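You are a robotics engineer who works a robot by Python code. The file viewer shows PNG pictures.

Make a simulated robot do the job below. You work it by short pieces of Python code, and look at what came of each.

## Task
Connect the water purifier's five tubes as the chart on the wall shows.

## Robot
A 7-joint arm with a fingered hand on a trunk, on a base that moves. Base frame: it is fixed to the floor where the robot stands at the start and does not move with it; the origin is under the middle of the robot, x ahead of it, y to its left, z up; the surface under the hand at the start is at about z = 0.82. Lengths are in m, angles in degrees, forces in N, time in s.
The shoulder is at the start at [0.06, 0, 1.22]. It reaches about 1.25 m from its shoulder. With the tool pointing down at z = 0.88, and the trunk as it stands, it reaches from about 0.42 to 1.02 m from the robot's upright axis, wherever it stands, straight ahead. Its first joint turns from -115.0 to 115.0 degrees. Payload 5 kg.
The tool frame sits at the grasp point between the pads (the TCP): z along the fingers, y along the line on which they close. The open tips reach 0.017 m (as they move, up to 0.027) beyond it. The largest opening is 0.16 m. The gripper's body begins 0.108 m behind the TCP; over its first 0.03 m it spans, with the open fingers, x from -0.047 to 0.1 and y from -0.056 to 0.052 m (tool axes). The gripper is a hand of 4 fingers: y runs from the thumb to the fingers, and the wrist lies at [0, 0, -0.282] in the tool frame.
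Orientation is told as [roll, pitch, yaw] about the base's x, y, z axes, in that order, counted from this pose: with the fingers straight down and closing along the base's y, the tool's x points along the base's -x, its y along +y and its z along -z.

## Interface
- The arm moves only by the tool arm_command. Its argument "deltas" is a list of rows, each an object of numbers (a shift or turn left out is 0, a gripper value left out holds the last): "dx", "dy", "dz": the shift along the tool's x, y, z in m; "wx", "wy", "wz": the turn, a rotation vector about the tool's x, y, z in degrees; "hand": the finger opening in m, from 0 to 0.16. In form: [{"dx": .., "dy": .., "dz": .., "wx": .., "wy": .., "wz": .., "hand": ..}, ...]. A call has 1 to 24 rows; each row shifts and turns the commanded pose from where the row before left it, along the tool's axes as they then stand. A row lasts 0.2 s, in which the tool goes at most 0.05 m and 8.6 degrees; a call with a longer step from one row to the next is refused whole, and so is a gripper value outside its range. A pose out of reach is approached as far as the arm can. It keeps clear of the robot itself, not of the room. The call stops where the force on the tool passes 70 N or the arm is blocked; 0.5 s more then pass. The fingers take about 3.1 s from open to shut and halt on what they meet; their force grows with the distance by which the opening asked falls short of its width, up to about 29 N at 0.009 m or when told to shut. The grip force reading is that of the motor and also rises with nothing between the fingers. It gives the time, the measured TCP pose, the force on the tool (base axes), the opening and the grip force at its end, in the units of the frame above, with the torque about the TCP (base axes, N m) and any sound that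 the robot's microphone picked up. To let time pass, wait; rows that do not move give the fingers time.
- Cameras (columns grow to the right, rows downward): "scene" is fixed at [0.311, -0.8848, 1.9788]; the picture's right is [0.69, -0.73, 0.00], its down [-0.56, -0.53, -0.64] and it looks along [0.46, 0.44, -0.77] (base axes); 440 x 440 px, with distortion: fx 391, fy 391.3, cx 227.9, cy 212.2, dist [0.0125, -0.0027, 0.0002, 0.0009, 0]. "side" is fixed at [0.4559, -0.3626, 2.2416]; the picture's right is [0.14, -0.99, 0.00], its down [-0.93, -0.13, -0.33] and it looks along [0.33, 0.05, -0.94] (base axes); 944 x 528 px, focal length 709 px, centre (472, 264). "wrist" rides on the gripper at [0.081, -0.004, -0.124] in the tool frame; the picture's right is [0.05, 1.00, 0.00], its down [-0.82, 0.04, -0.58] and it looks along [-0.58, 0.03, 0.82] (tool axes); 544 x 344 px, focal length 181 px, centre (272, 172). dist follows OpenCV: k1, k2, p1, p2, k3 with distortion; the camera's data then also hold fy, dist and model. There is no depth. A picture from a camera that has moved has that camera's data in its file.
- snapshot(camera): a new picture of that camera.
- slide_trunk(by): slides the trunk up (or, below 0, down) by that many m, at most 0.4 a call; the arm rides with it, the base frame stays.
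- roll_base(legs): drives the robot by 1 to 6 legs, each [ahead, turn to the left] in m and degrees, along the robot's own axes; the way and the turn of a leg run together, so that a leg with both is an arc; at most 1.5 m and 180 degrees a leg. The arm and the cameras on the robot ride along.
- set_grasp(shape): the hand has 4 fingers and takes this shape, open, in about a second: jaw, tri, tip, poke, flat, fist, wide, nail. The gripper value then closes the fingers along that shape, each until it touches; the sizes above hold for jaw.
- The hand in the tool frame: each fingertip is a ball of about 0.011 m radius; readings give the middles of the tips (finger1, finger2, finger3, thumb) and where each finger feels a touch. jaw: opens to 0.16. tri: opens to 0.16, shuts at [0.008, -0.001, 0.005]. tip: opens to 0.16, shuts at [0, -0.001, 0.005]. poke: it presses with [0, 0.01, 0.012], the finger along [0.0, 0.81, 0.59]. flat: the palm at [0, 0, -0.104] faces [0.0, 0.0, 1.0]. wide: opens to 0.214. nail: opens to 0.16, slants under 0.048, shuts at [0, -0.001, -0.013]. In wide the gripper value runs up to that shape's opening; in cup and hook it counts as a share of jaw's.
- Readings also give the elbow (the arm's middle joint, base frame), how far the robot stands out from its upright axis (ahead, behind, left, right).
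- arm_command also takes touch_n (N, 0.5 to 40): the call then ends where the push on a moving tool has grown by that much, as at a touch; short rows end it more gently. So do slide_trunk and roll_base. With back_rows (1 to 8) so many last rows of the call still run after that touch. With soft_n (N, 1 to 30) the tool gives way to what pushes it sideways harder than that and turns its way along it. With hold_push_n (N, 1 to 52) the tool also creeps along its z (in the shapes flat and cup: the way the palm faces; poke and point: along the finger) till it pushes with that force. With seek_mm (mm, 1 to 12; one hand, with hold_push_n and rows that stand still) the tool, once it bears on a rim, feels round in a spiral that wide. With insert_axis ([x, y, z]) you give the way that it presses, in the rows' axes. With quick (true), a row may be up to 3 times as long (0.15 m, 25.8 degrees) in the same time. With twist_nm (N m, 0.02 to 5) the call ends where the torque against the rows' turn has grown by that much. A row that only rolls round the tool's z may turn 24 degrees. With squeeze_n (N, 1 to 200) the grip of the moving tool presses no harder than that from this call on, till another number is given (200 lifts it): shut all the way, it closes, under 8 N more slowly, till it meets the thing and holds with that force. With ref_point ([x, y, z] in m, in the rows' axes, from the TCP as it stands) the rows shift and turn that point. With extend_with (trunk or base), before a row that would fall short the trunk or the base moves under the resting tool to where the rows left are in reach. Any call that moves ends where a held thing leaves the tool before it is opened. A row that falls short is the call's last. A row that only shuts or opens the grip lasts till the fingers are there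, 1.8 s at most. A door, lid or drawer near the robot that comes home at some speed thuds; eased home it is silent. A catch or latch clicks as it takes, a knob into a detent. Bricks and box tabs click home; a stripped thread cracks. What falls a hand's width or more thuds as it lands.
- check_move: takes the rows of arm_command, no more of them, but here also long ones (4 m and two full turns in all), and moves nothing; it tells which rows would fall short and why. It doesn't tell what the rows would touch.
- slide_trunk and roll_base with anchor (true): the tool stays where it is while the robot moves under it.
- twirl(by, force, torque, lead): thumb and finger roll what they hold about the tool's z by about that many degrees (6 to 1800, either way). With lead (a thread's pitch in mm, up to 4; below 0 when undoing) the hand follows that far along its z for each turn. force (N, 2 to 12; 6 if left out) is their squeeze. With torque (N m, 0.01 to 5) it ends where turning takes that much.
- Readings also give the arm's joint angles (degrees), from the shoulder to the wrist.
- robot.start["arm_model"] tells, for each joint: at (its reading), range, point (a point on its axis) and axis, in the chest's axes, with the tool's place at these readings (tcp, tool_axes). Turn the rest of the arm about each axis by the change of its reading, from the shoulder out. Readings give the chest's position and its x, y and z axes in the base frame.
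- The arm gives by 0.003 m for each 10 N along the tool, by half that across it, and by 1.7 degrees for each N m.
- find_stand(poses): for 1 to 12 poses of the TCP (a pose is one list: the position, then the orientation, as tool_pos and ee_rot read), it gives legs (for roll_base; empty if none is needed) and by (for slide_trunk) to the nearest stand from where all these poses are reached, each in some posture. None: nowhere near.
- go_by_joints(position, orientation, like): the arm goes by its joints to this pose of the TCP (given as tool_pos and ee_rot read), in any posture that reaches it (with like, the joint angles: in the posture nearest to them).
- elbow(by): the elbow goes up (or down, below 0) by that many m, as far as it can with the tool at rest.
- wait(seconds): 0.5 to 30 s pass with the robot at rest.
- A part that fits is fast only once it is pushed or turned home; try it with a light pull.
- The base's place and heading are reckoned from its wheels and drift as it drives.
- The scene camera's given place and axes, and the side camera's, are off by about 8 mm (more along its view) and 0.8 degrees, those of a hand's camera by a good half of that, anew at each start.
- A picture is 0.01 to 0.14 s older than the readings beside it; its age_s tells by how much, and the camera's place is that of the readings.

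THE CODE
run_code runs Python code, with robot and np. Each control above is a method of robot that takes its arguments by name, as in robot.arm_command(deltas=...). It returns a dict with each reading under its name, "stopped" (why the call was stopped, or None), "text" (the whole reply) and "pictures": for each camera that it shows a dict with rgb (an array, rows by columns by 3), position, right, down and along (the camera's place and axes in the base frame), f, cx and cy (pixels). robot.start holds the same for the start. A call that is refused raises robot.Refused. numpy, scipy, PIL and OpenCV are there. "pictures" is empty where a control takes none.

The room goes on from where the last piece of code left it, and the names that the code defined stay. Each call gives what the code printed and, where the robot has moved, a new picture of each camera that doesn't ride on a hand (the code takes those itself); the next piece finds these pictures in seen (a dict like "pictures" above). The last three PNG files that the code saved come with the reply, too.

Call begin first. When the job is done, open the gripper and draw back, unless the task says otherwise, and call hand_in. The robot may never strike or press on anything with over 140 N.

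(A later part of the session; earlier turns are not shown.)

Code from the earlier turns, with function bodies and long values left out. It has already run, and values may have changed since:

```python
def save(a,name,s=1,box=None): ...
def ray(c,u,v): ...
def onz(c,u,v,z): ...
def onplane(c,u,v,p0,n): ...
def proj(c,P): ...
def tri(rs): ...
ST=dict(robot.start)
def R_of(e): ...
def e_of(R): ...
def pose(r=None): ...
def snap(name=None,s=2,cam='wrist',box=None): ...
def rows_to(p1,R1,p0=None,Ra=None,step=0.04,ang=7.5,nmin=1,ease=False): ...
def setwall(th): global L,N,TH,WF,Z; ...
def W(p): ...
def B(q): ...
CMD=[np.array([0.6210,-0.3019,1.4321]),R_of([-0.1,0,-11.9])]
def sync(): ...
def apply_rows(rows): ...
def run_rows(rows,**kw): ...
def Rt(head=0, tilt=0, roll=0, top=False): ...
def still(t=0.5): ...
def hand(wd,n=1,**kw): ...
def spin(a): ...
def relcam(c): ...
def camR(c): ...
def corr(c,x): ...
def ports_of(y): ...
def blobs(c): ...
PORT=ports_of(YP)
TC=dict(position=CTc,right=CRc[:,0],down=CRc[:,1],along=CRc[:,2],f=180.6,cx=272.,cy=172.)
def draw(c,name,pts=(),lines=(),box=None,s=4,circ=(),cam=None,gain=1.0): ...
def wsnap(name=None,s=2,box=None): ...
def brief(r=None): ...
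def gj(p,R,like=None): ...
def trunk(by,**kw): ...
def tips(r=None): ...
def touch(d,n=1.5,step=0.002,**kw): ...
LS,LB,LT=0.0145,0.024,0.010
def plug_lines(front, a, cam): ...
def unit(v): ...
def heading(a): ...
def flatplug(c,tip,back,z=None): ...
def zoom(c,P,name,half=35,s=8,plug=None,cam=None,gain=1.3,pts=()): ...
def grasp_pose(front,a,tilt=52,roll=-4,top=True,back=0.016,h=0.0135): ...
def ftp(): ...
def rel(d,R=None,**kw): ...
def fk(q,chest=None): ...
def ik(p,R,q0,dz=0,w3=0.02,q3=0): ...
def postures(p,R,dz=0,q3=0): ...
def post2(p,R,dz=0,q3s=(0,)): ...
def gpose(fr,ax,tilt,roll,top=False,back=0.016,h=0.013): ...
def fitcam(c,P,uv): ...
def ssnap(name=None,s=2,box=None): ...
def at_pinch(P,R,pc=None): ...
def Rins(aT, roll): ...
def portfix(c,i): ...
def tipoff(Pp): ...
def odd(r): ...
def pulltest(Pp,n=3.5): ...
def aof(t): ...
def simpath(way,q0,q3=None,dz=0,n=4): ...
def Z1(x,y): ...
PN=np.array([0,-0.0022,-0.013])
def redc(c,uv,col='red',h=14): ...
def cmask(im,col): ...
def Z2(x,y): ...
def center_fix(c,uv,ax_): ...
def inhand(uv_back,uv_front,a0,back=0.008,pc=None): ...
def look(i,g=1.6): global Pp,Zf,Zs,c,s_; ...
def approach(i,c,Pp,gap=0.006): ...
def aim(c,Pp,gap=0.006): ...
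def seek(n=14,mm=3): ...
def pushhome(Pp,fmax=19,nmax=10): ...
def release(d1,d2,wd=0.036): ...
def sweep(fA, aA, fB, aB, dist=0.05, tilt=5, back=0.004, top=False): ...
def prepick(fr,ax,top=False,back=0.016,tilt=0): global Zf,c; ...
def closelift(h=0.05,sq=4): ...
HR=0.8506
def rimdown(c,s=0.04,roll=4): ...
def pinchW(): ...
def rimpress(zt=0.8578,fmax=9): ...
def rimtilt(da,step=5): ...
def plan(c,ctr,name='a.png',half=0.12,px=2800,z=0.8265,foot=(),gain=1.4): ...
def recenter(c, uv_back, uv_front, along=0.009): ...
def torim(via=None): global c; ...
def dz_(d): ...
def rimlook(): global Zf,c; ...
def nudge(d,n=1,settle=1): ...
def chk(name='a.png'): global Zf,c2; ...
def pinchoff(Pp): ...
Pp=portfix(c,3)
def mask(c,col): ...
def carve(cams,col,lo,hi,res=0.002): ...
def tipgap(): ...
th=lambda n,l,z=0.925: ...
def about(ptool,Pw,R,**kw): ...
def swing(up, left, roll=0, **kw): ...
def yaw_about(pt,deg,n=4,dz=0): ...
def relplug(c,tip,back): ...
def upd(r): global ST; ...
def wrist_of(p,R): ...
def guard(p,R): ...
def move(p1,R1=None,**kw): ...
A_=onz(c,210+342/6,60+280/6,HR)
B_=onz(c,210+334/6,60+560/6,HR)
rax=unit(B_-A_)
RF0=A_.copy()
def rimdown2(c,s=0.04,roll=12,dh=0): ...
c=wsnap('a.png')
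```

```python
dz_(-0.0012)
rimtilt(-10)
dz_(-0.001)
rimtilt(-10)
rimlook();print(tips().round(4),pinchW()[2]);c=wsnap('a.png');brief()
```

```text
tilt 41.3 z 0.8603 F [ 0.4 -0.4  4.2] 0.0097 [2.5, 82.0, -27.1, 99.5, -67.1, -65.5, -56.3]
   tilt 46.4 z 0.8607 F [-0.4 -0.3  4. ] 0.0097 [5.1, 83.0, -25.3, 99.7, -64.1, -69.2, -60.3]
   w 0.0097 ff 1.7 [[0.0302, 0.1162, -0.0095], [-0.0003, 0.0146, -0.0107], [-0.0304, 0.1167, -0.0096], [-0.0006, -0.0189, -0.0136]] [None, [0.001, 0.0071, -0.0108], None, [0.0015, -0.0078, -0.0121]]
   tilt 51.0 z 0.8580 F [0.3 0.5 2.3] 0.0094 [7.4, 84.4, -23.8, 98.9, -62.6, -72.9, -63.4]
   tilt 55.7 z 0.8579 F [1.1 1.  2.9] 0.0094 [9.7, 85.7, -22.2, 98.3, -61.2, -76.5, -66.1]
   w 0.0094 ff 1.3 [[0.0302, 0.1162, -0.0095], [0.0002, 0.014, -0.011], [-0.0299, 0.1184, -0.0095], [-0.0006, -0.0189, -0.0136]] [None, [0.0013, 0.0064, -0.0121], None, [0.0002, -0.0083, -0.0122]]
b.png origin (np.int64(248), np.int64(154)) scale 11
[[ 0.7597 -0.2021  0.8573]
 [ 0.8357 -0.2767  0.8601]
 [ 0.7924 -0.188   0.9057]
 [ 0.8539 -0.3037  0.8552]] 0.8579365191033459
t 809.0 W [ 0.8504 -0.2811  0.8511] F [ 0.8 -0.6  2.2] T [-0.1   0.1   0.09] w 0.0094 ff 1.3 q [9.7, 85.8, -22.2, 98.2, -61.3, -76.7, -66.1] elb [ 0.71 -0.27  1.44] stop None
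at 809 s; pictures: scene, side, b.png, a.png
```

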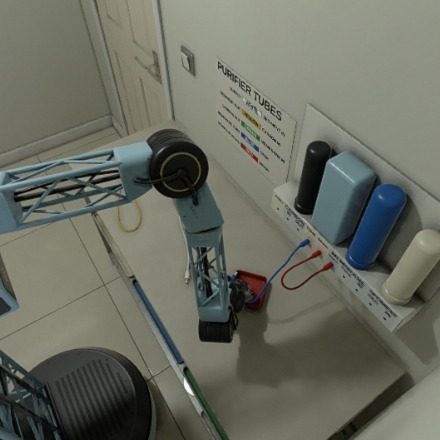

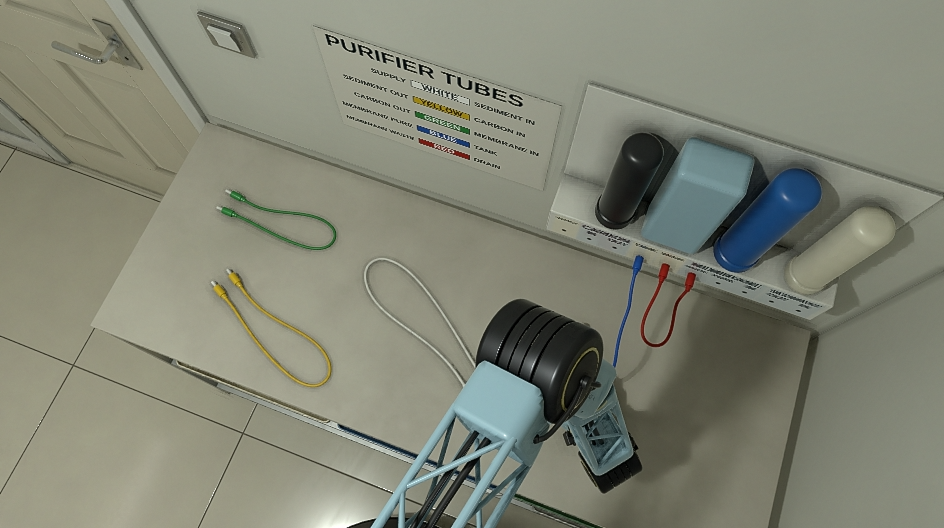

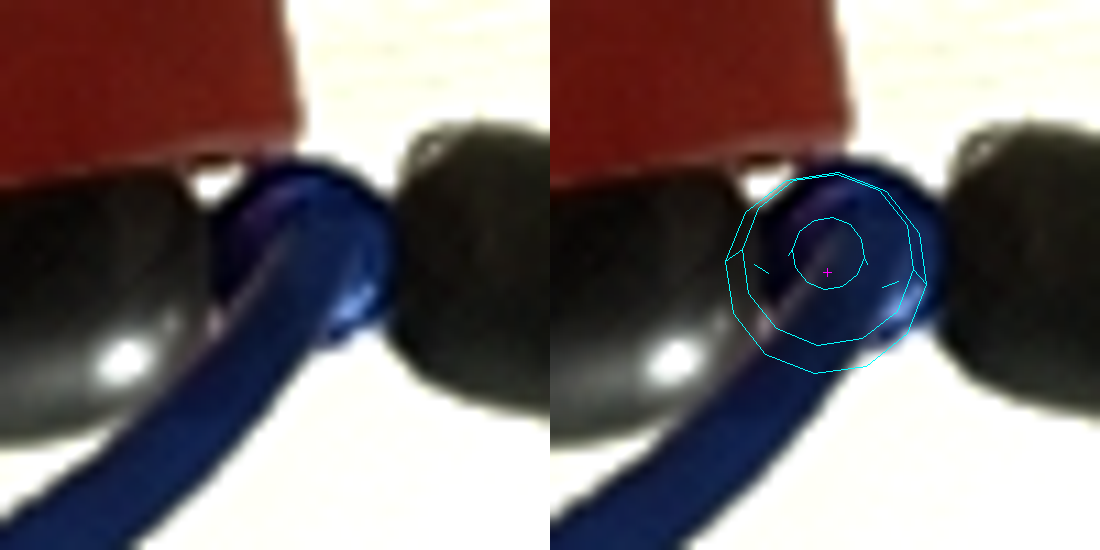

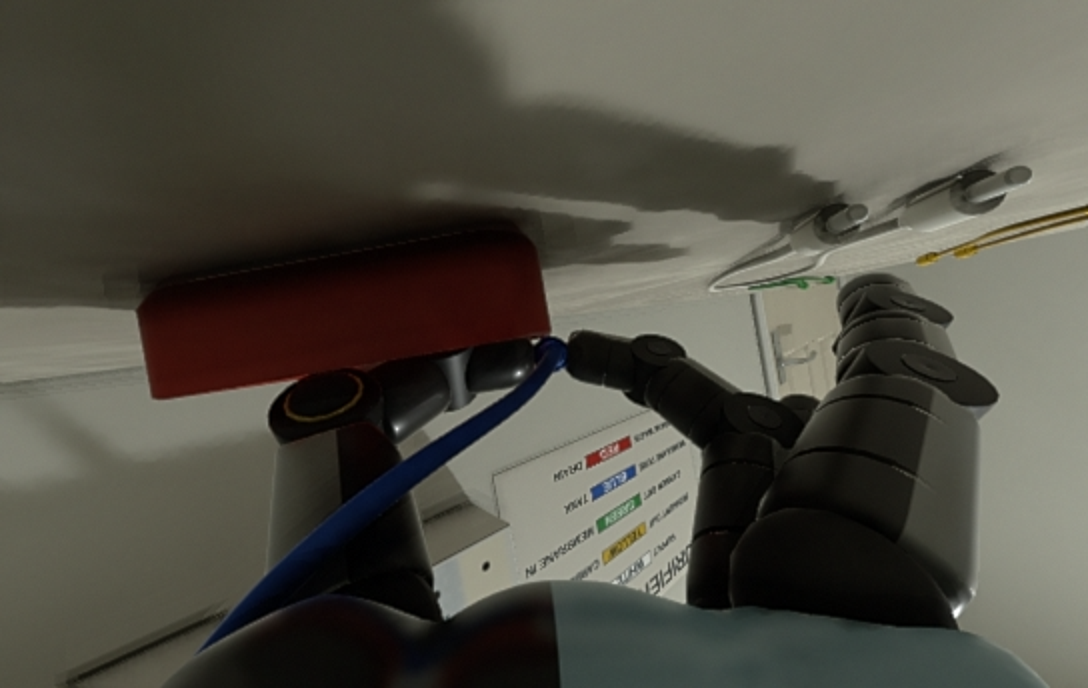

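```python
r=run_rows([{'hand':0.0}],squeeze_n=20);ftp()
r=nudge(Z*0.04+B([0.005,-0.01,0]),3,1);ftp();brief()
aT=aof(53);frT=PN+aT*0.016;tipT=frT+aT*LS
c=wsnap('b.png');Zf=zoom(c,PN,'a.png',plug=(frT,aT),cam=TC,half=25,s=11,gain=1.9,pts=[PN])
Rg=Rins(aT,-75);Rm=Rins(aT,-35)
way=[tuple(CMD),(at_pinch(B([0.82,-0.36,0.98]),Rm),Rm),(at_pinch(B([0.84,-0.50,1.046]),Rg),Rg),(at_pinch(PORT[6]-N*0.016,Rg),Rg)]
simpath(way,ST['joint angles'],n=3);print();simpath(way,ST['joint angles'],q3=-45,n=2)
```

```text
w 0.0074 ff 19.9 [[0.0296, 0.1113, -0.0042], [-0.0003, 0.0123, -0.0127], [-0.0298, 0.1108, -0.0036], [-0.0001, -0.0172, -0.0142]] [None, [-0.0014, 0.0057, -0.0092], None, [-0.002, -0.009, -0.0093]]
   w 0.0075 ff 8.7 [[0.03, 0.0937, 0.0052], [-0.0003, 0.0123, -0.0127], [-0.0307, 0.0944, 0.0046], [-0.0001, -0.0172, -0.0142]] [None, [0.0013, 0.007, -0.0113], None, [0.0003, -0.0074, -0.0117]]
t 811.0 W [ 0.8556 -0.2902  0.8908] F [-0.   0.2  0.7] T [-0.02  0.02  0.05] w 0.0075 ff 8.7 q [9.7, 81.8, -23.5, 101.1, -63.2, -77.4, -64.9] elb [ 0.71 -0.27  1.47] stop None
a.png origin (np.int64(248), np.int64(154)) scale 11
    [ 10.  82. -23. 101. -62. -78. -65.] 0.00 elb [ 0.71 -0.27  1.47] wr [ 0.69 -0.45  1.05]
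    [  4.  77. -23. 114. -41. -73. -80.] 0.00 elb [ 0.71 -0.23  1.52] wr [ 0.64 -0.4   1.1 ]
    [ -3.  75. -23. 123. -15. -72. -92.] 0.00 elb [ 0.71 -0.16  1.54] wr [ 0.61 -0.33  1.12]
    [ -13.   76.  -24.  125.   13.  -71. -100.] 0.00 elb [ 0.7  -0.08  1.52] wr [ 0.61 -0.27  1.11]
    [ -10.   76.  -24.  124.   19.  -73. -114.] 0.00 elb [ 0.71 -0.1   1.52] wr [ 0.61 -0.28  1.11]
    [  -7.   77.  -24.  121.   23.  -78. -128.] 0.00 elb [ 0.71 -0.13  1.52] wr [ 0.62 -0.31  1.1 ]
    [  -2.   78.  -24.  118.   26.  -83. -140.] 0.00 elb [ 0.72 -0.17  1.51] wr [ 0.63 -0.34  1.09]
    [  -2.   78.  -23.  111.   26.  -76. -144.] 0.00 elb [ 0.71 -0.18  1.51] wr [ 0.69 -0.35  1.09]
    [  -1.   78.  -23.  102.   26.  -69. -148.] 0.00 elb [ 0.71 -0.18  1.51] wr [ 0.75 -0.37  1.09]
    [   0.   79.  -23.   93.   27.  -62. -151.] 0.00 elb [ 0.72 -0.19  1.5 ] wr [ 0.81 -0.38  1.09]

    [ -9.  95. -45. 101. -44. -97. -50.] 0.00 elb [ 0.71 -0.12  1.37] wr [ 0.69 -0.45  1.05]
    [-22.  91. -45. 119. -19. -84. -59.] 0.00 elb [ 0.69 -0.01  1.41] wr [ 0.63 -0.36  1.11]
    [-38.  94. -45. 125.  14. -63. -65.] 0.00 elb [0.63 0.11 1.38] wr [ 0.61 -0.27  1.11]
    [-33.  94. -45. 123.  25. -62. -89.] 0.00 elb [0.65 0.07 1.38] wr [ 0.62 -0.3   1.1 ]
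    [ -26.   95.  -45.  118.   35.  -67. -113.] 0.00 elb [0.68 0.02 1.37] wr [ 0.63 -0.34  1.09]
    [ -21.   91.  -45.  107.   33.  -60. -122.] 0.00 elb [ 0.7  -0.03  1.41] wr [ 0.72 -0.36  1.09]
    [ -16.   90.  -45.   93.   34.  -52. -130.] 0.00 elb [ 0.71 -0.07  1.41] wr [ 0.81 -0.38  1.09]
at 811 s; pictures: scene, side, b.png, a.png
```

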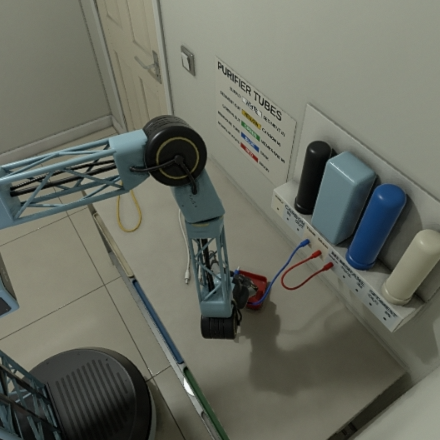

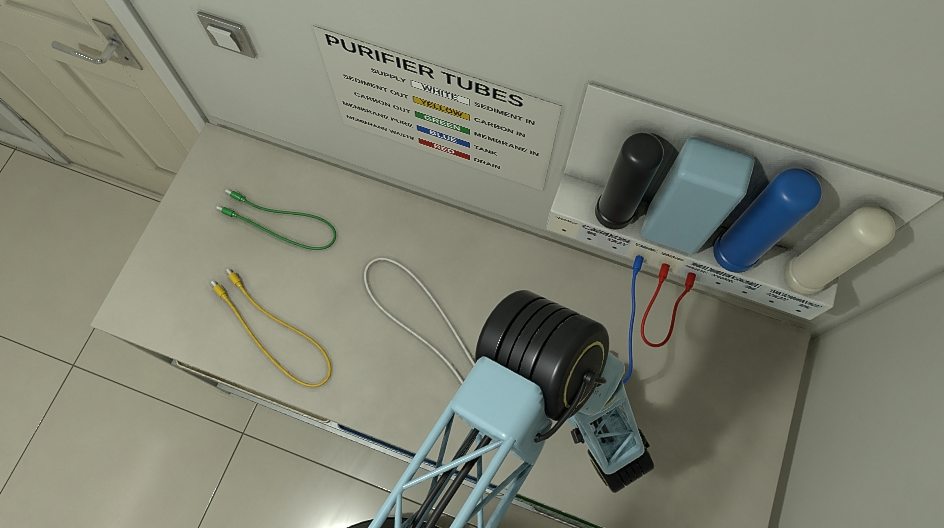

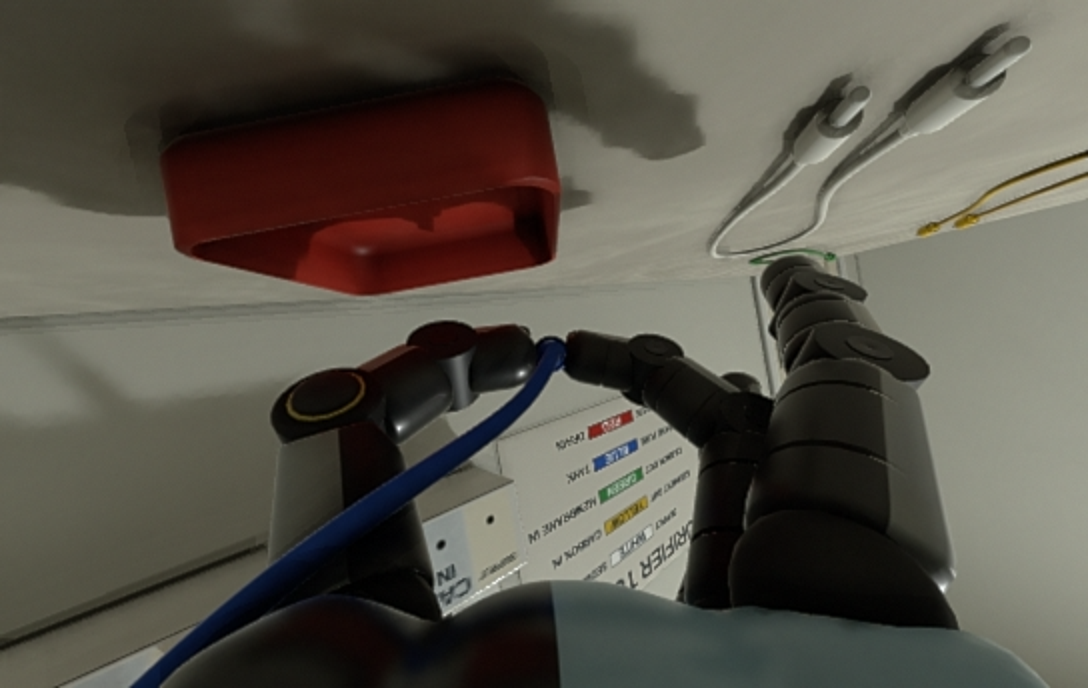

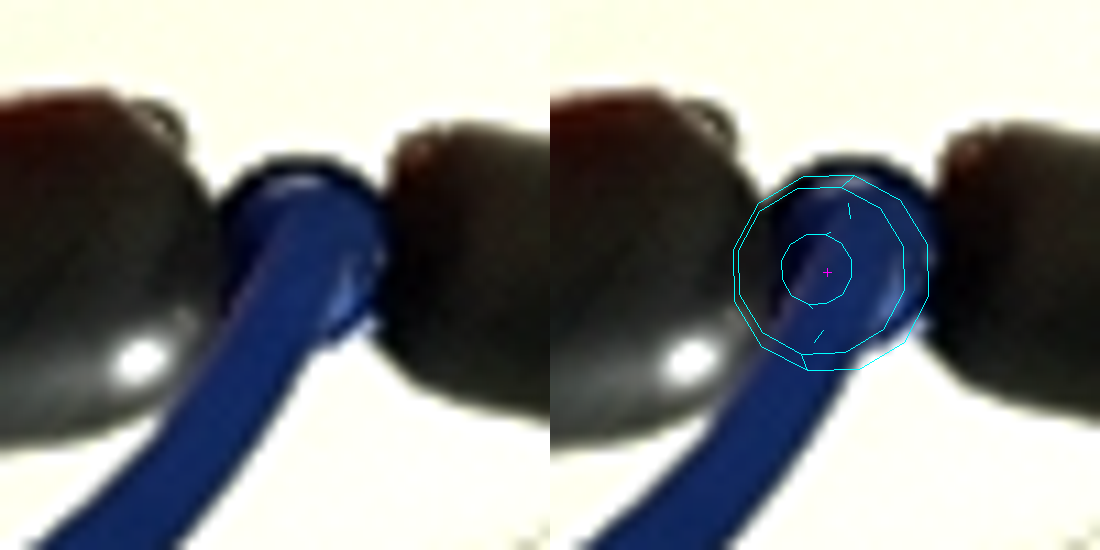

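```python
move(*way[1],step=0.03,quiet=True,settle=0);ftp()
move(at_pinch(B([0.83,-0.50,1.06]),Rg),Rg,step=0.03,settle=2);ftp()
c=wsnap('b.png');Zf=zoom(c,PN,'a.png',plug=(frT,aT),cam=TC,half=25,s=11,gain=1.9,pts=[PN])
s_=ssnap();zoom(s_,pinchW(),'c.png',plug=(c['tp']+c['tR']@frT,c['tR']@aT),half=30,s=9)
```

```text
w 0.0066 ff 19.9 [[0.03, 0.0937, 0.0052], [-0.0003, 0.0123, -0.0127], [-0.0298, 0.0949, 0.0048], [-0.0004, -0.0177, -0.0148]] [None, [-0.0016, 0.0071, -0.0091], None, [-0.0015, -0.0084, -0.0088]]
t 815.5 W [ 0.8468 -0.5057  1.0522] F [ 9.4  3.8 -3.6] T [-0.43  0.58 -0.66] w 0.0065 ff 20.0 q [-17.0, 83.5, -37.5, 120.9, 30.5, -73.7, -125.7] elb [ 0.7  -0.05  1.45] stop None
   err [ 0.0065  0.0013 -0.0037] 1.44
   w 0.0065 ff 20.0 [[0.03, 0.0937, 0.0052], [-0.0003, 0.0123, -0.0127], [-0.0298, 0.0949, 0.0048], [-0.0004, -0.0177, -0.0148]] [None, [-0.0019, 0.0069, -0.0087], None, [-0.0019, -0.0086, -0.0092]]
a.png origin (np.int64(248), np.int64(154)) scale 11
c.png origin (np.int64(640), np.int64(353)) scale 9
at 815 s; pictures: scene, side, b.png, a.png, c.png
```

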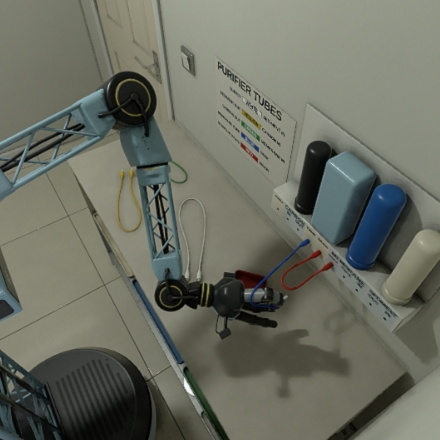

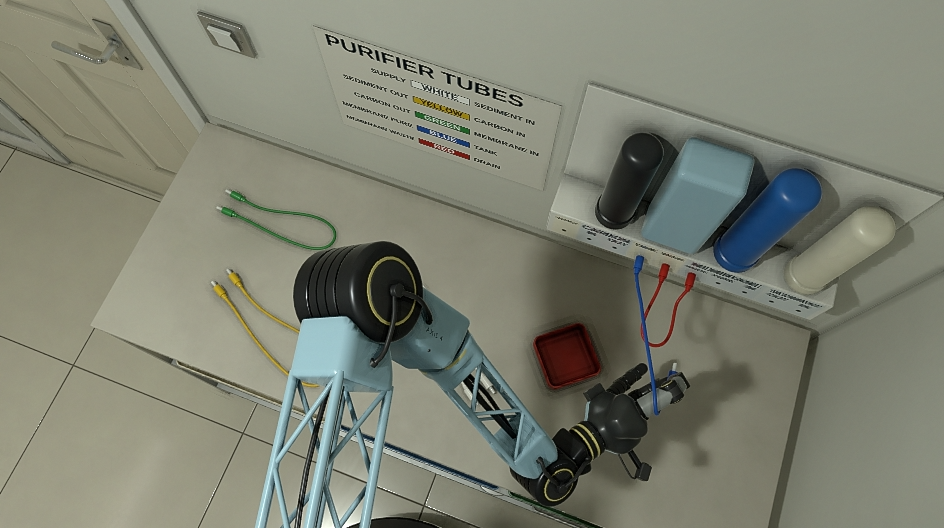

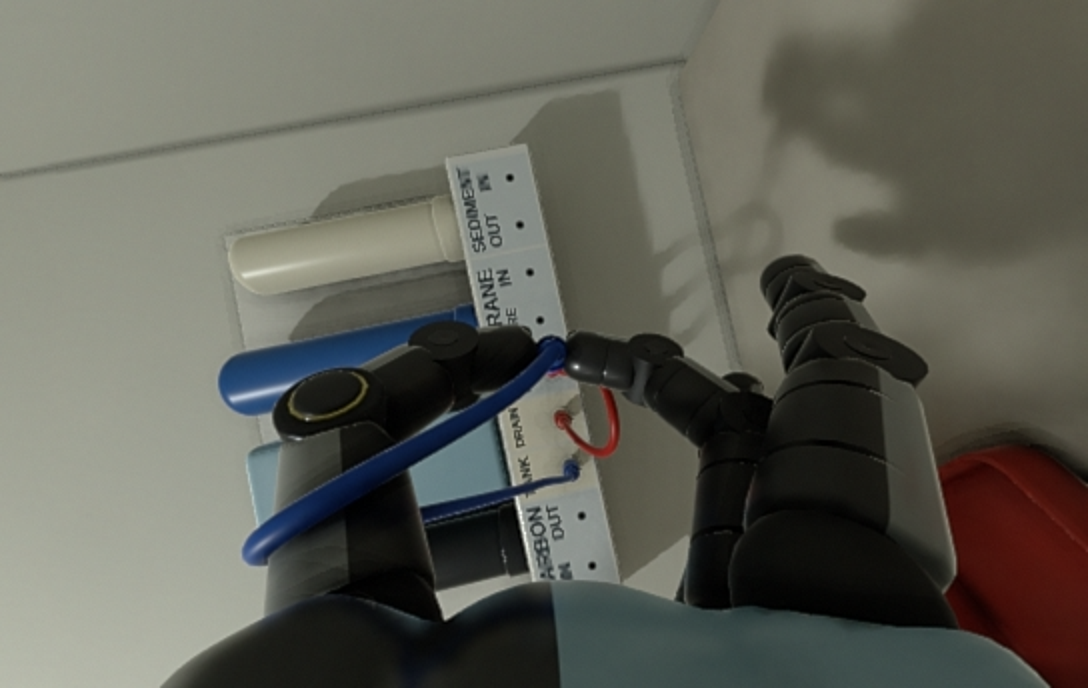

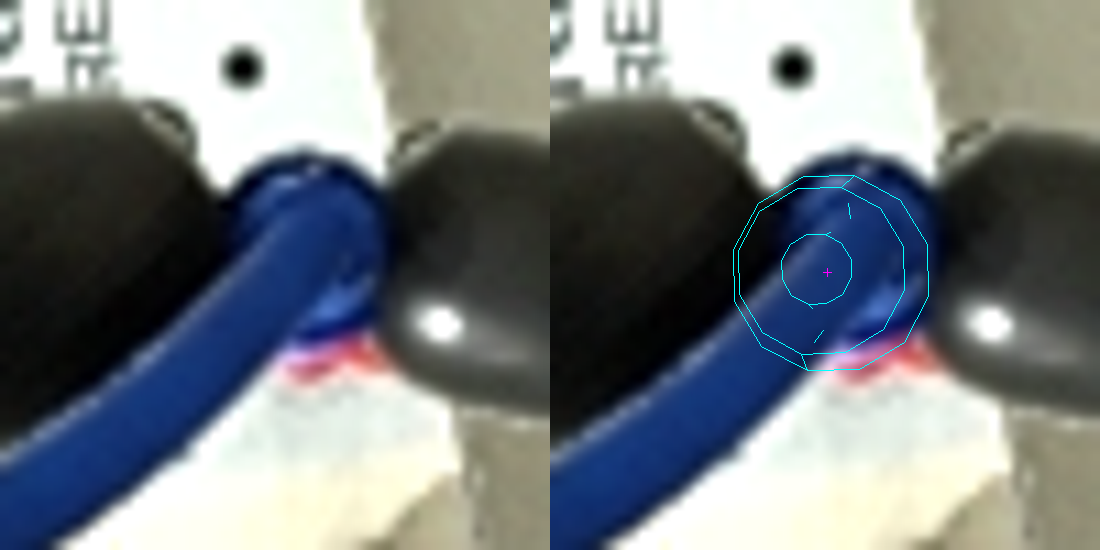

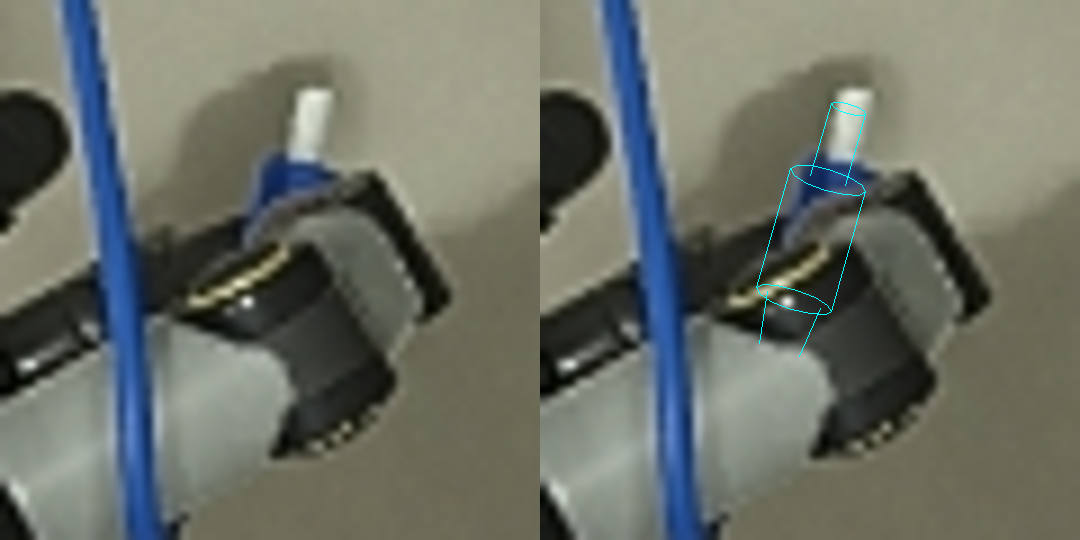

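```python
move(at_pinch(B([0.90,-0.525,1.055]),Rg),Rg,step=0.03,settle=0,quiet=True)
aT=aof(55);g0=PN+np.array([0.0012,0.0012,0.001]);frT=g0+aT*0.019;tipT=frT+aT*LS
Rg=Rins(aT,-75)
move(at_pinch(B([0.965,-0.533,1.046]),Rg),Rg,step=0.015,settle=3);ftp()
look(6)
```

```text
t 818.3 W [ 0.9788 -0.5389  1.0405] F [-1.1  0.1 -1.4] T [-0.04 -0.04  0.16] w 0.0065 ff 20.1 q [-12.3, 86.2, -39.7, 102.1, 27.8, -63.5, -129.7] elb [ 0.71 -0.09  1.44] stop None
   err [ 0.0032  0.0008 -0.0014] 0.72
   w 0.0065 ff 20.1 [[0.03, 0.0937, 0.0052], [-0.0003, 0.0123, -0.0127], [-0.0298, 0.0949, 0.0048], [0.001, -0.0178, -0.0141]] [None, [-0.0015, 0.0063, -0.0078], None, [-0.0015, -0.0079, -0.0095]]
ports [(7, [-0.5, -0.5]), (8, [-0.4, -0.5]), (9, [-0.3, -0.4])]
tip-port [-40.4  -0.9  -2.3]
a.png origin (np.int64(248), np.int64(154)) scale 11
c.png origin (np.int64(688), np.int64(279)) scale 9
at 818 s; pictures: scene, side, b.png, a.png, c.png
```

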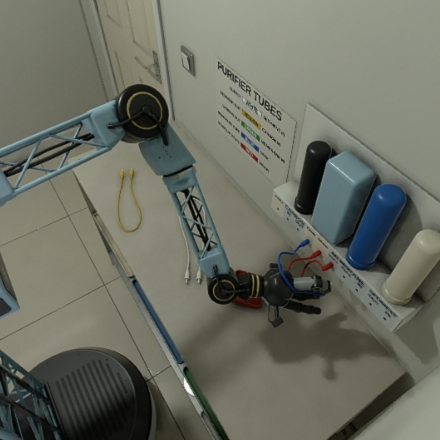

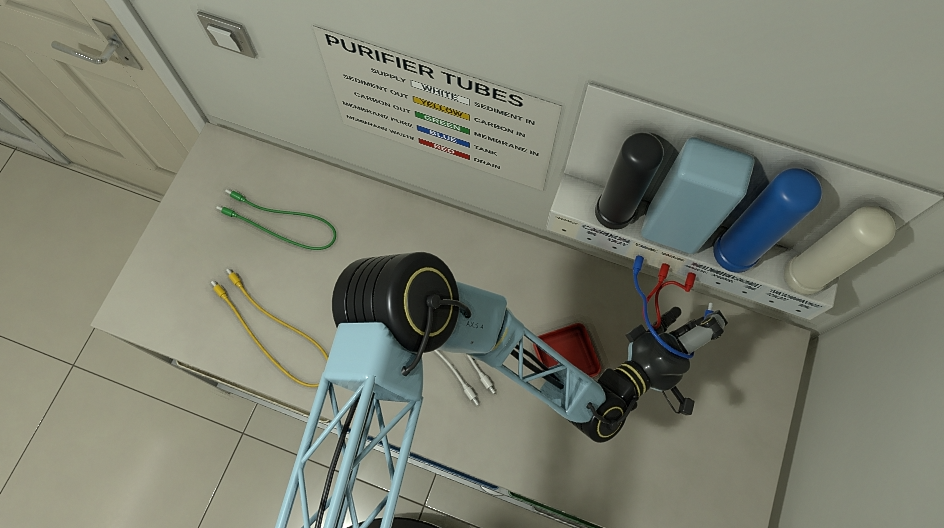

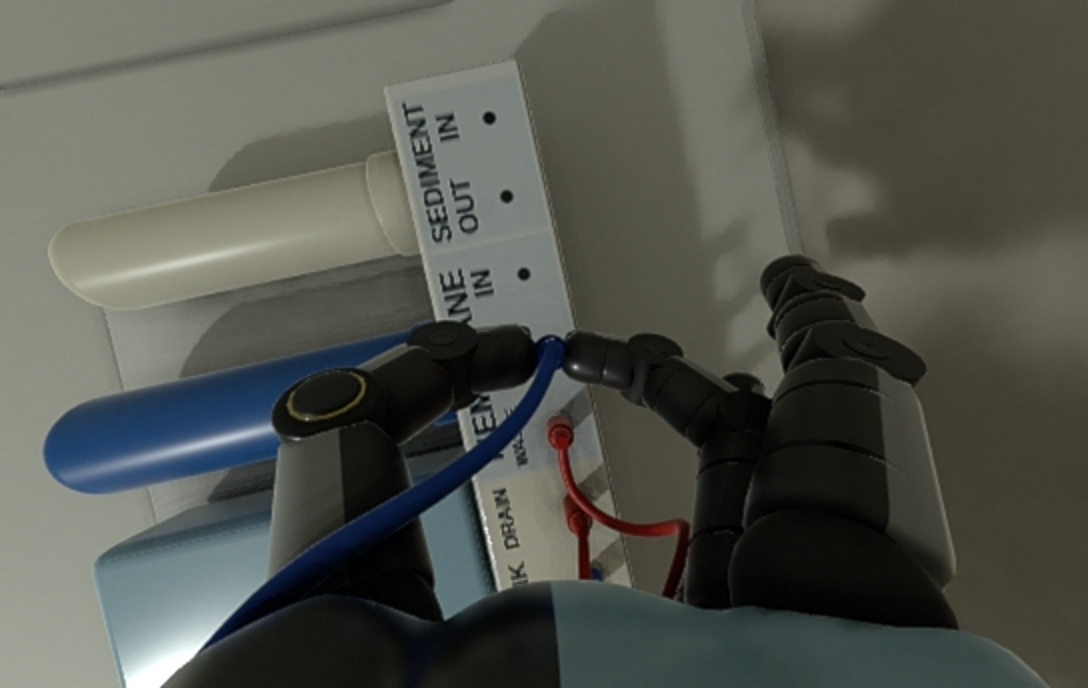

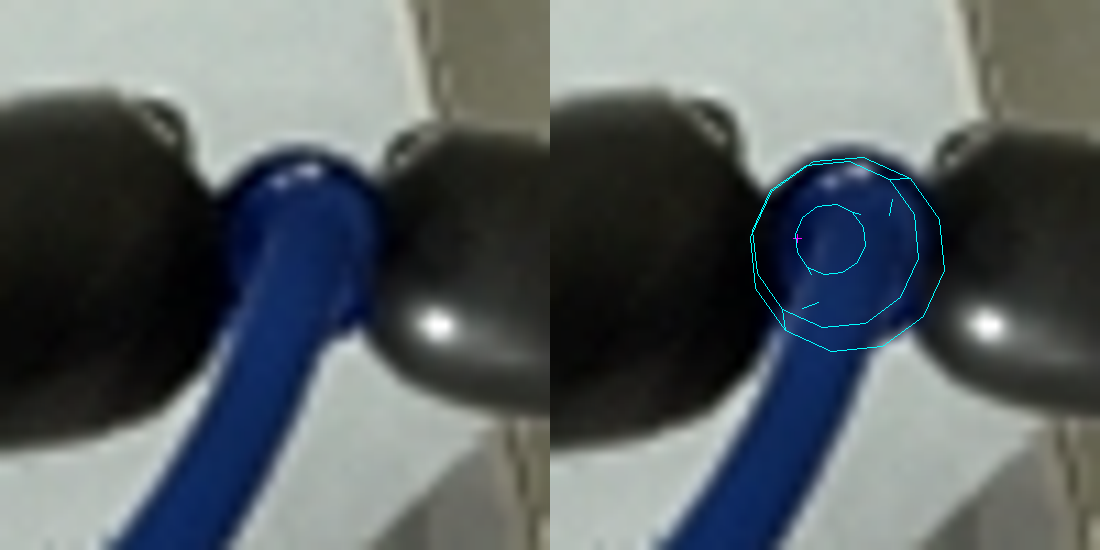

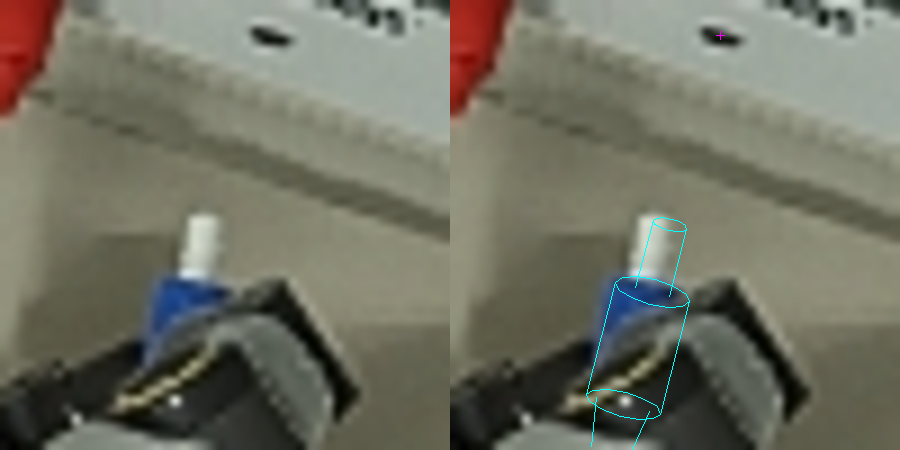

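```python
aT=aof(50.5);g0=PN+np.array([0.0016,0.0012,0.0013]);frT=g0+aT*0.0195;tipT=frT+aT*LS
run_rows([{'hand':0.0}],squeeze_n=14)
aim(c,Pp,gap=0.006);brief();ftp()
look(6)
```

```text
before [-6.7  0.7  0.5]
t 820.0 W [ 1.011  -0.5385  1.0431] F [-2.  -1.2 -1.8] T [-0.1  -0.01  0.3 ] w 0.006 ff 13.9 q [-13.5, 85.6, -39.5, 97.1, 34.7, -55.0, -135.3] elb [ 0.71 -0.08  1.44] stop None
   w 0.006 ff 13.9 [[0.03, 0.0937, 0.0052], [-0.0003, 0.0127, -0.0106], [-0.0298, 0.0949, 0.0048], [0.001, -0.0178, -0.0141]] [None, [-0.0011, 0.0062, -0.0099], None, [-0.0018, -0.0078, -0.0094]]
ports [(7, [0.5, -0.9]), (8, [0.5, -0.8]), (9, [0.4, -0.7])]
tip-port [-7.3  0.8 -0.2]
a.png origin (np.int64(248), np.int64(154)) scale 11
c.png origin (np.int64(691), np.int64(262)) scale 9
at 820 s; pictures: scene, side, b.png, a.png, c.png
```

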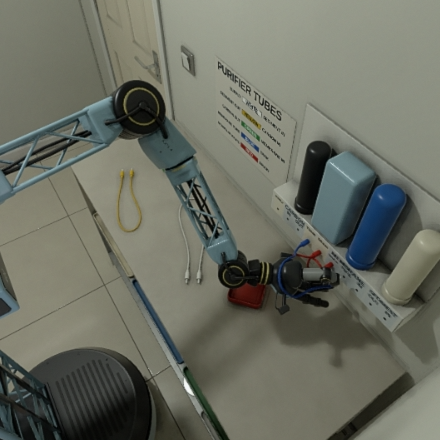

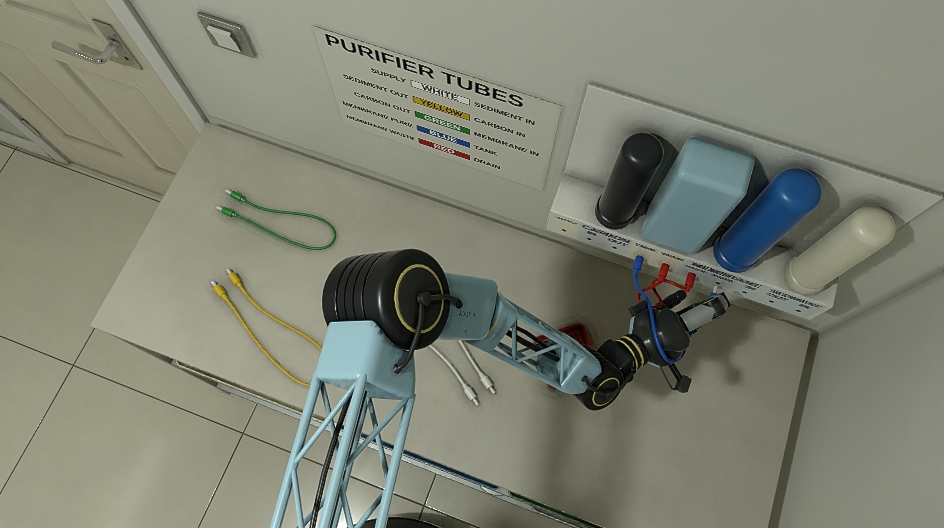

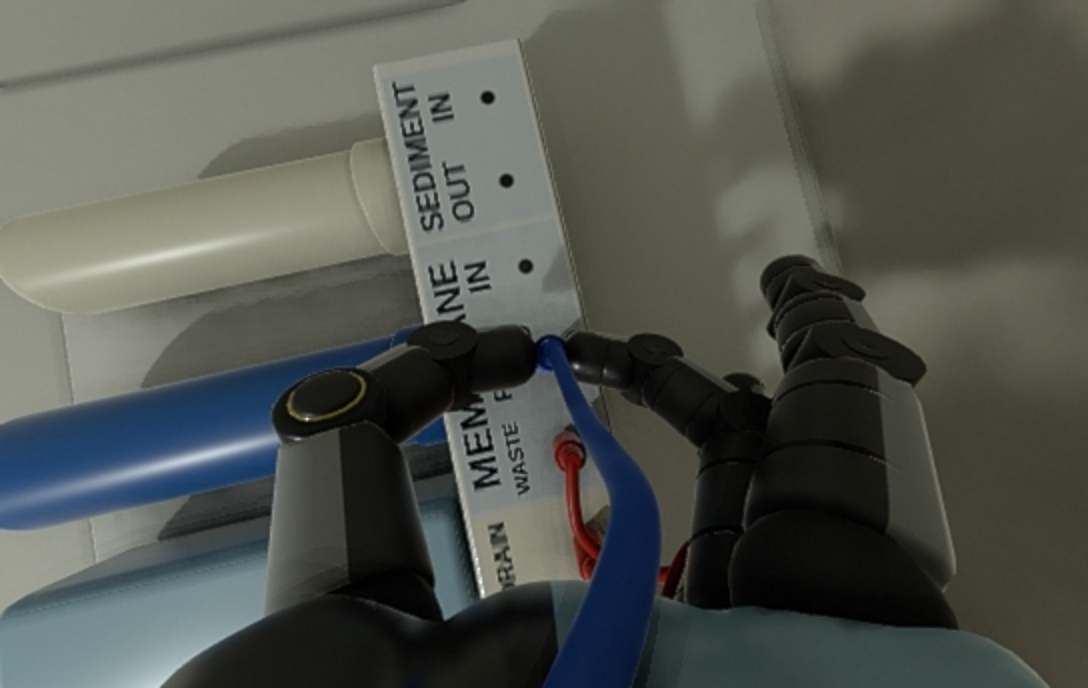

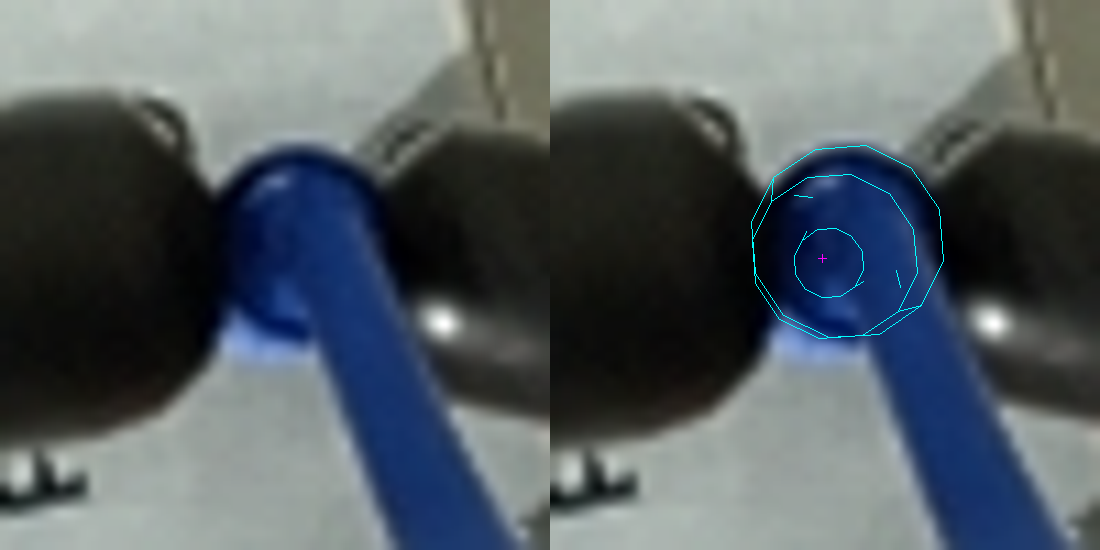

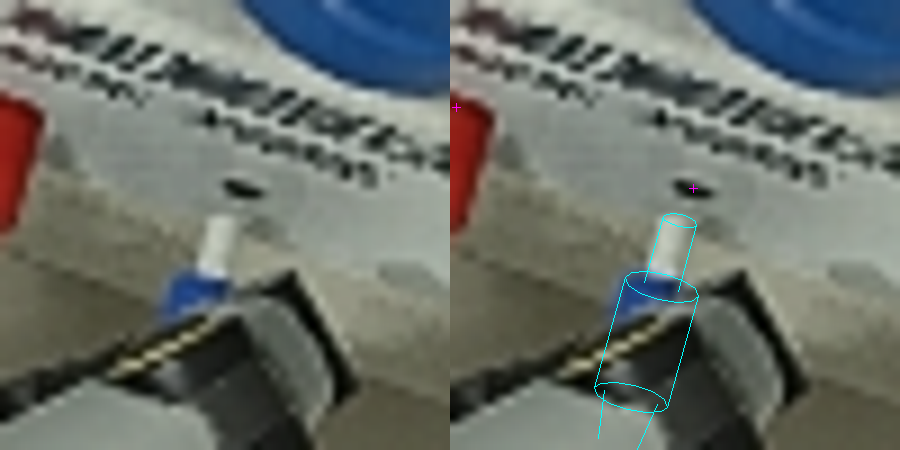

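```python
frT,aT=inhand(Zf(298,242),Zf(274,278),aT,back=0.0035);tipT=frT+aT*LS
print(W(c['tp']+c['tR']@tipT-Pp)*1000)
aim(c,Pp,gap=0.004)
r=touch(N*0.012,3.5,step=0.001);brief();ftp();print(tipoff(Pp));odd(r)
look(6)
```

```text
front [-0.0129 -0.0018  0.0031] axis [-0.6932 -0.0366  0.7198] t=46.1
[-6.2406  3.2866  1.8377]
before [-5.3 -1.  -0.9]
t 823.5 W [ 1.0192 -0.5384  1.0413] F [-2.8 -1.7 -0.6] T [-0.03 -0.04  0.32] w 0.0061 ff 13.7 q [-14.6, 84.5, -40.1, 95.6, 38.0, -47.7, -140.2] elb [ 0.71 -0.07  1.45] stop stopped in row 10: the force on the tool changed by as much as was asked; the commanded pose now lies on the row's line, as far along as the tool got
   w 0.0061 ff 13.7 [[0.03, 0.0937, 0.0052], [-0.0003, 0.0127, -0.0106], [-0.0298, 0.0949, 0.0048], [0.001, -0.0178, -0.0141]] [None, [-0.0006, 0.0059, -0.0098], None, [-0.0009, -0.0083, -0.0099]]
[ 3.2  0.8 -0.5]
   >> ["stopped in row 10: the force on the tool changed by as much as was asked; the commanded pose now lies on the row's line, as far along as the tool got"]
ports [(7, [0.9, -0.7]), (8, [1.0, -0.6]), (9, [1.2, -0.6])]
tip-port [ 3.5  0.8 -0.4]
a.png origin (np.int64(248), np.int64(154)) scale 11
c.png origin (np.int64(692), np.int64(256)) scale 9
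at 824 s; pictures: scene, side, b.png, a.png, c.png
```

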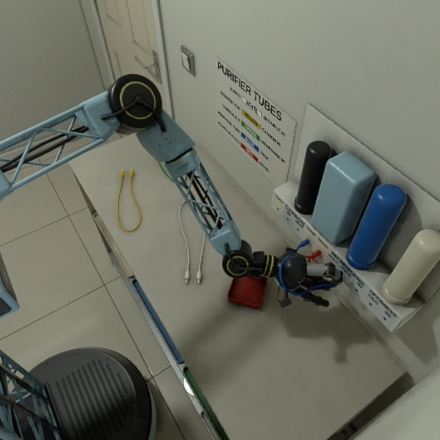

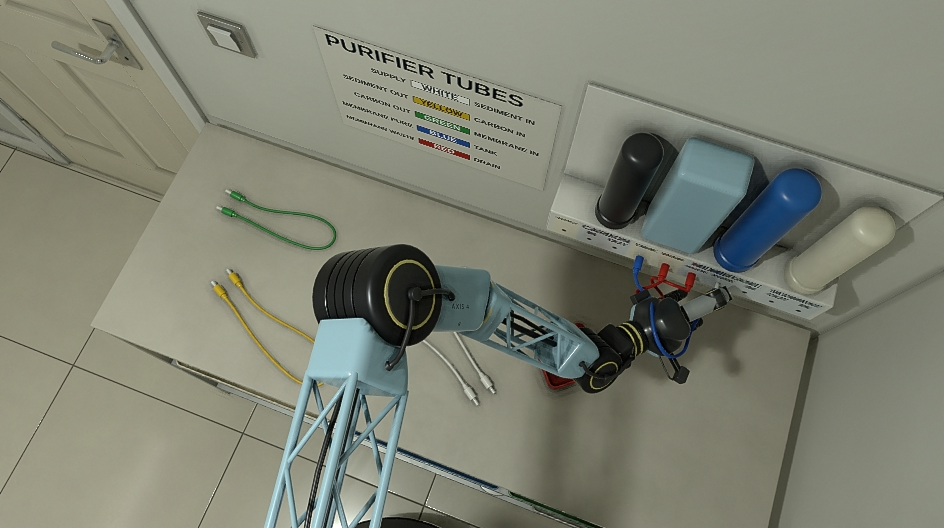

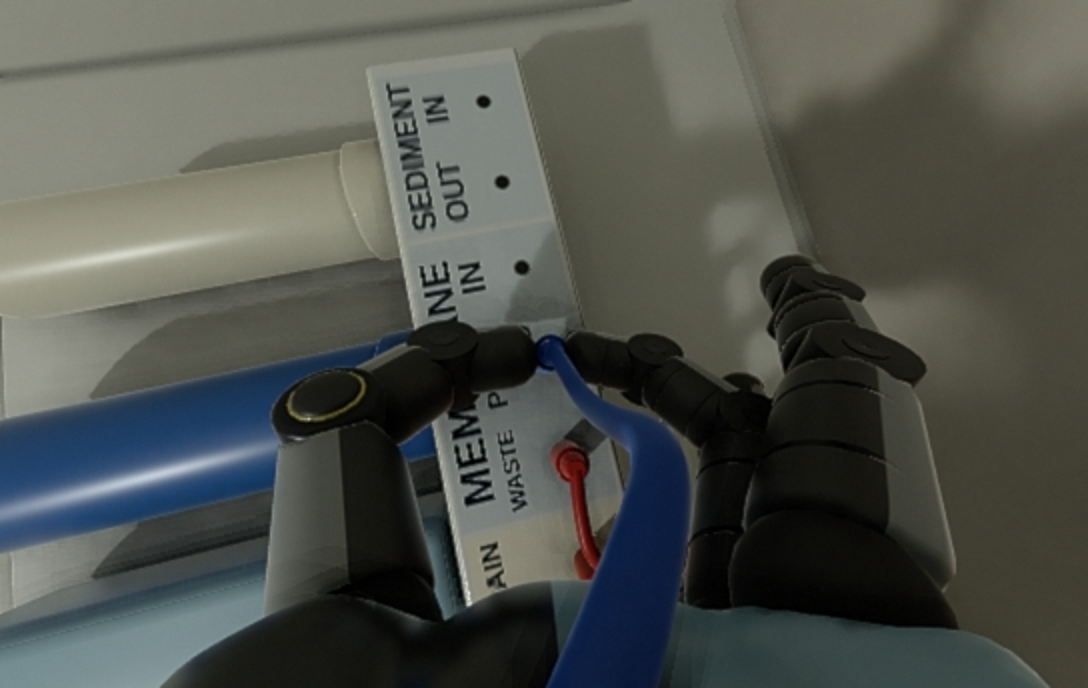

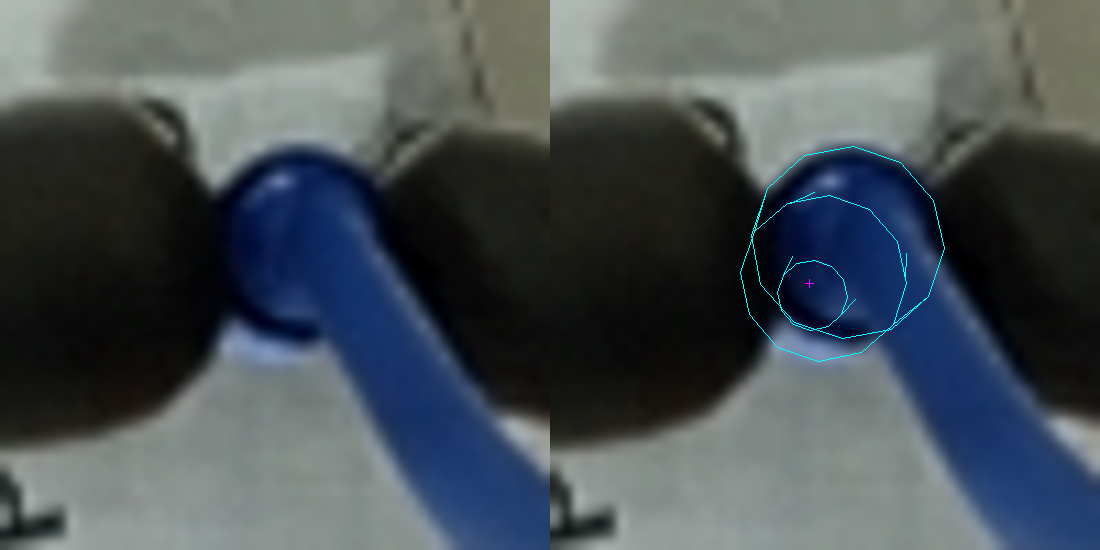

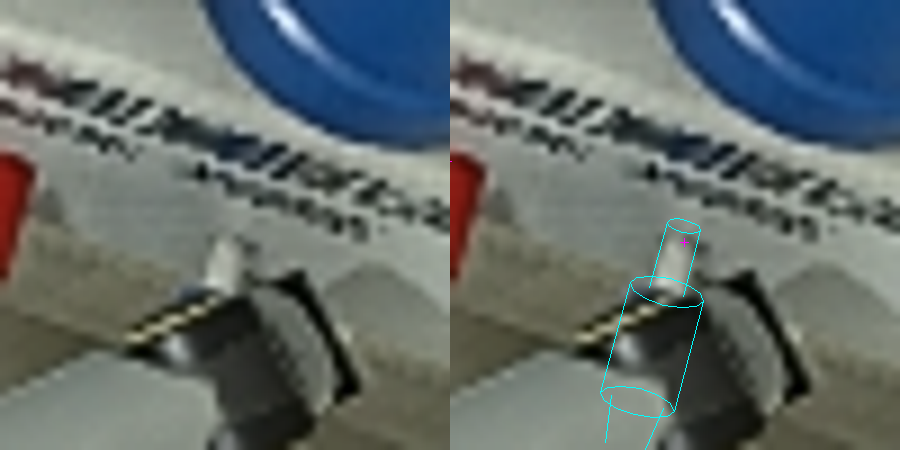

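```python
nudge(-L*0.0008,1,0)
s=pushhome(Pp,fmax=17,nmax=9);print(s,pinchoff(Pp));brief()
look(6)
```

```text
push F [-3.1  0.8 -2.8] [ 3.5 -0.1  0.5] w 0.0061 13.9 []
   push F [-5.7 -0.3 -2. ] [ 5.4 -0.7 -1.4] w 0.0061 14.4 []
   push F [-5.8  0.5 -2. ] [ 5.3 -2.1 -1. ] w 0.0065 14.4 []
   push F [-5.6 -0.5 -1.5] [ 8.2 -1.2 -1.3] w 0.0066 14.1 []
   push F [-7.5  0.8 -1.4] [ 9.4 -2.1 -0.6] w 0.0066 13.5 []
   push F [-9.3  0.3 -1.3] [10.6 -2.  -0.5] w 0.0069 13.8 []
   push F [-11.7  -0.2   0.6] [11.3 -2.2 -0.7] w 0.007 14.1 []
   push F [-14.3  -1.1   1. ] [12.2 -1.9 -1.3] w 0.0066 14.0 []
   push F [-17.1  -0.7  -0.7] [12.9 -1.7  0.2] w 0.007 13.9 []
   w 0.007 ff 13.9 [[0.03, 0.0937, 0.0052], [-0.0004, 0.0133, -0.0118], [-0.0298, 0.0949, 0.0048], [0.0, -0.0168, -0.0134]] [None, [-0.0024, 0.0075, -0.0087], None, [-0.0021, -0.0078, -0.01]]
False [-22.1  -0.2   2.1]
t 830.2 W [ 1.0287 -0.5401  1.0423] F [-17.1  -0.7  -0.7] T [-0.02 -0.06  0.5 ] w 0.007 ff 13.9 q [-14.4, 85.0, -40.5, 93.6, 39.1, -45.9, -141.2] elb [ 0.71 -0.07  1.45] stop None
ports [(7, [0.5, -1.4]), (8, [0.6, -1.2]), (9, [0.8, -1.1])]
tip-port [13.8 -1.6 -0.5]
a.png origin (np.int64(248), np.int64(154)) scale 11
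c.png origin (np.int64(695), np.int64(252)) scale 9
at 830 s; pictures: scene, side, b.png, a.png, c.png
```

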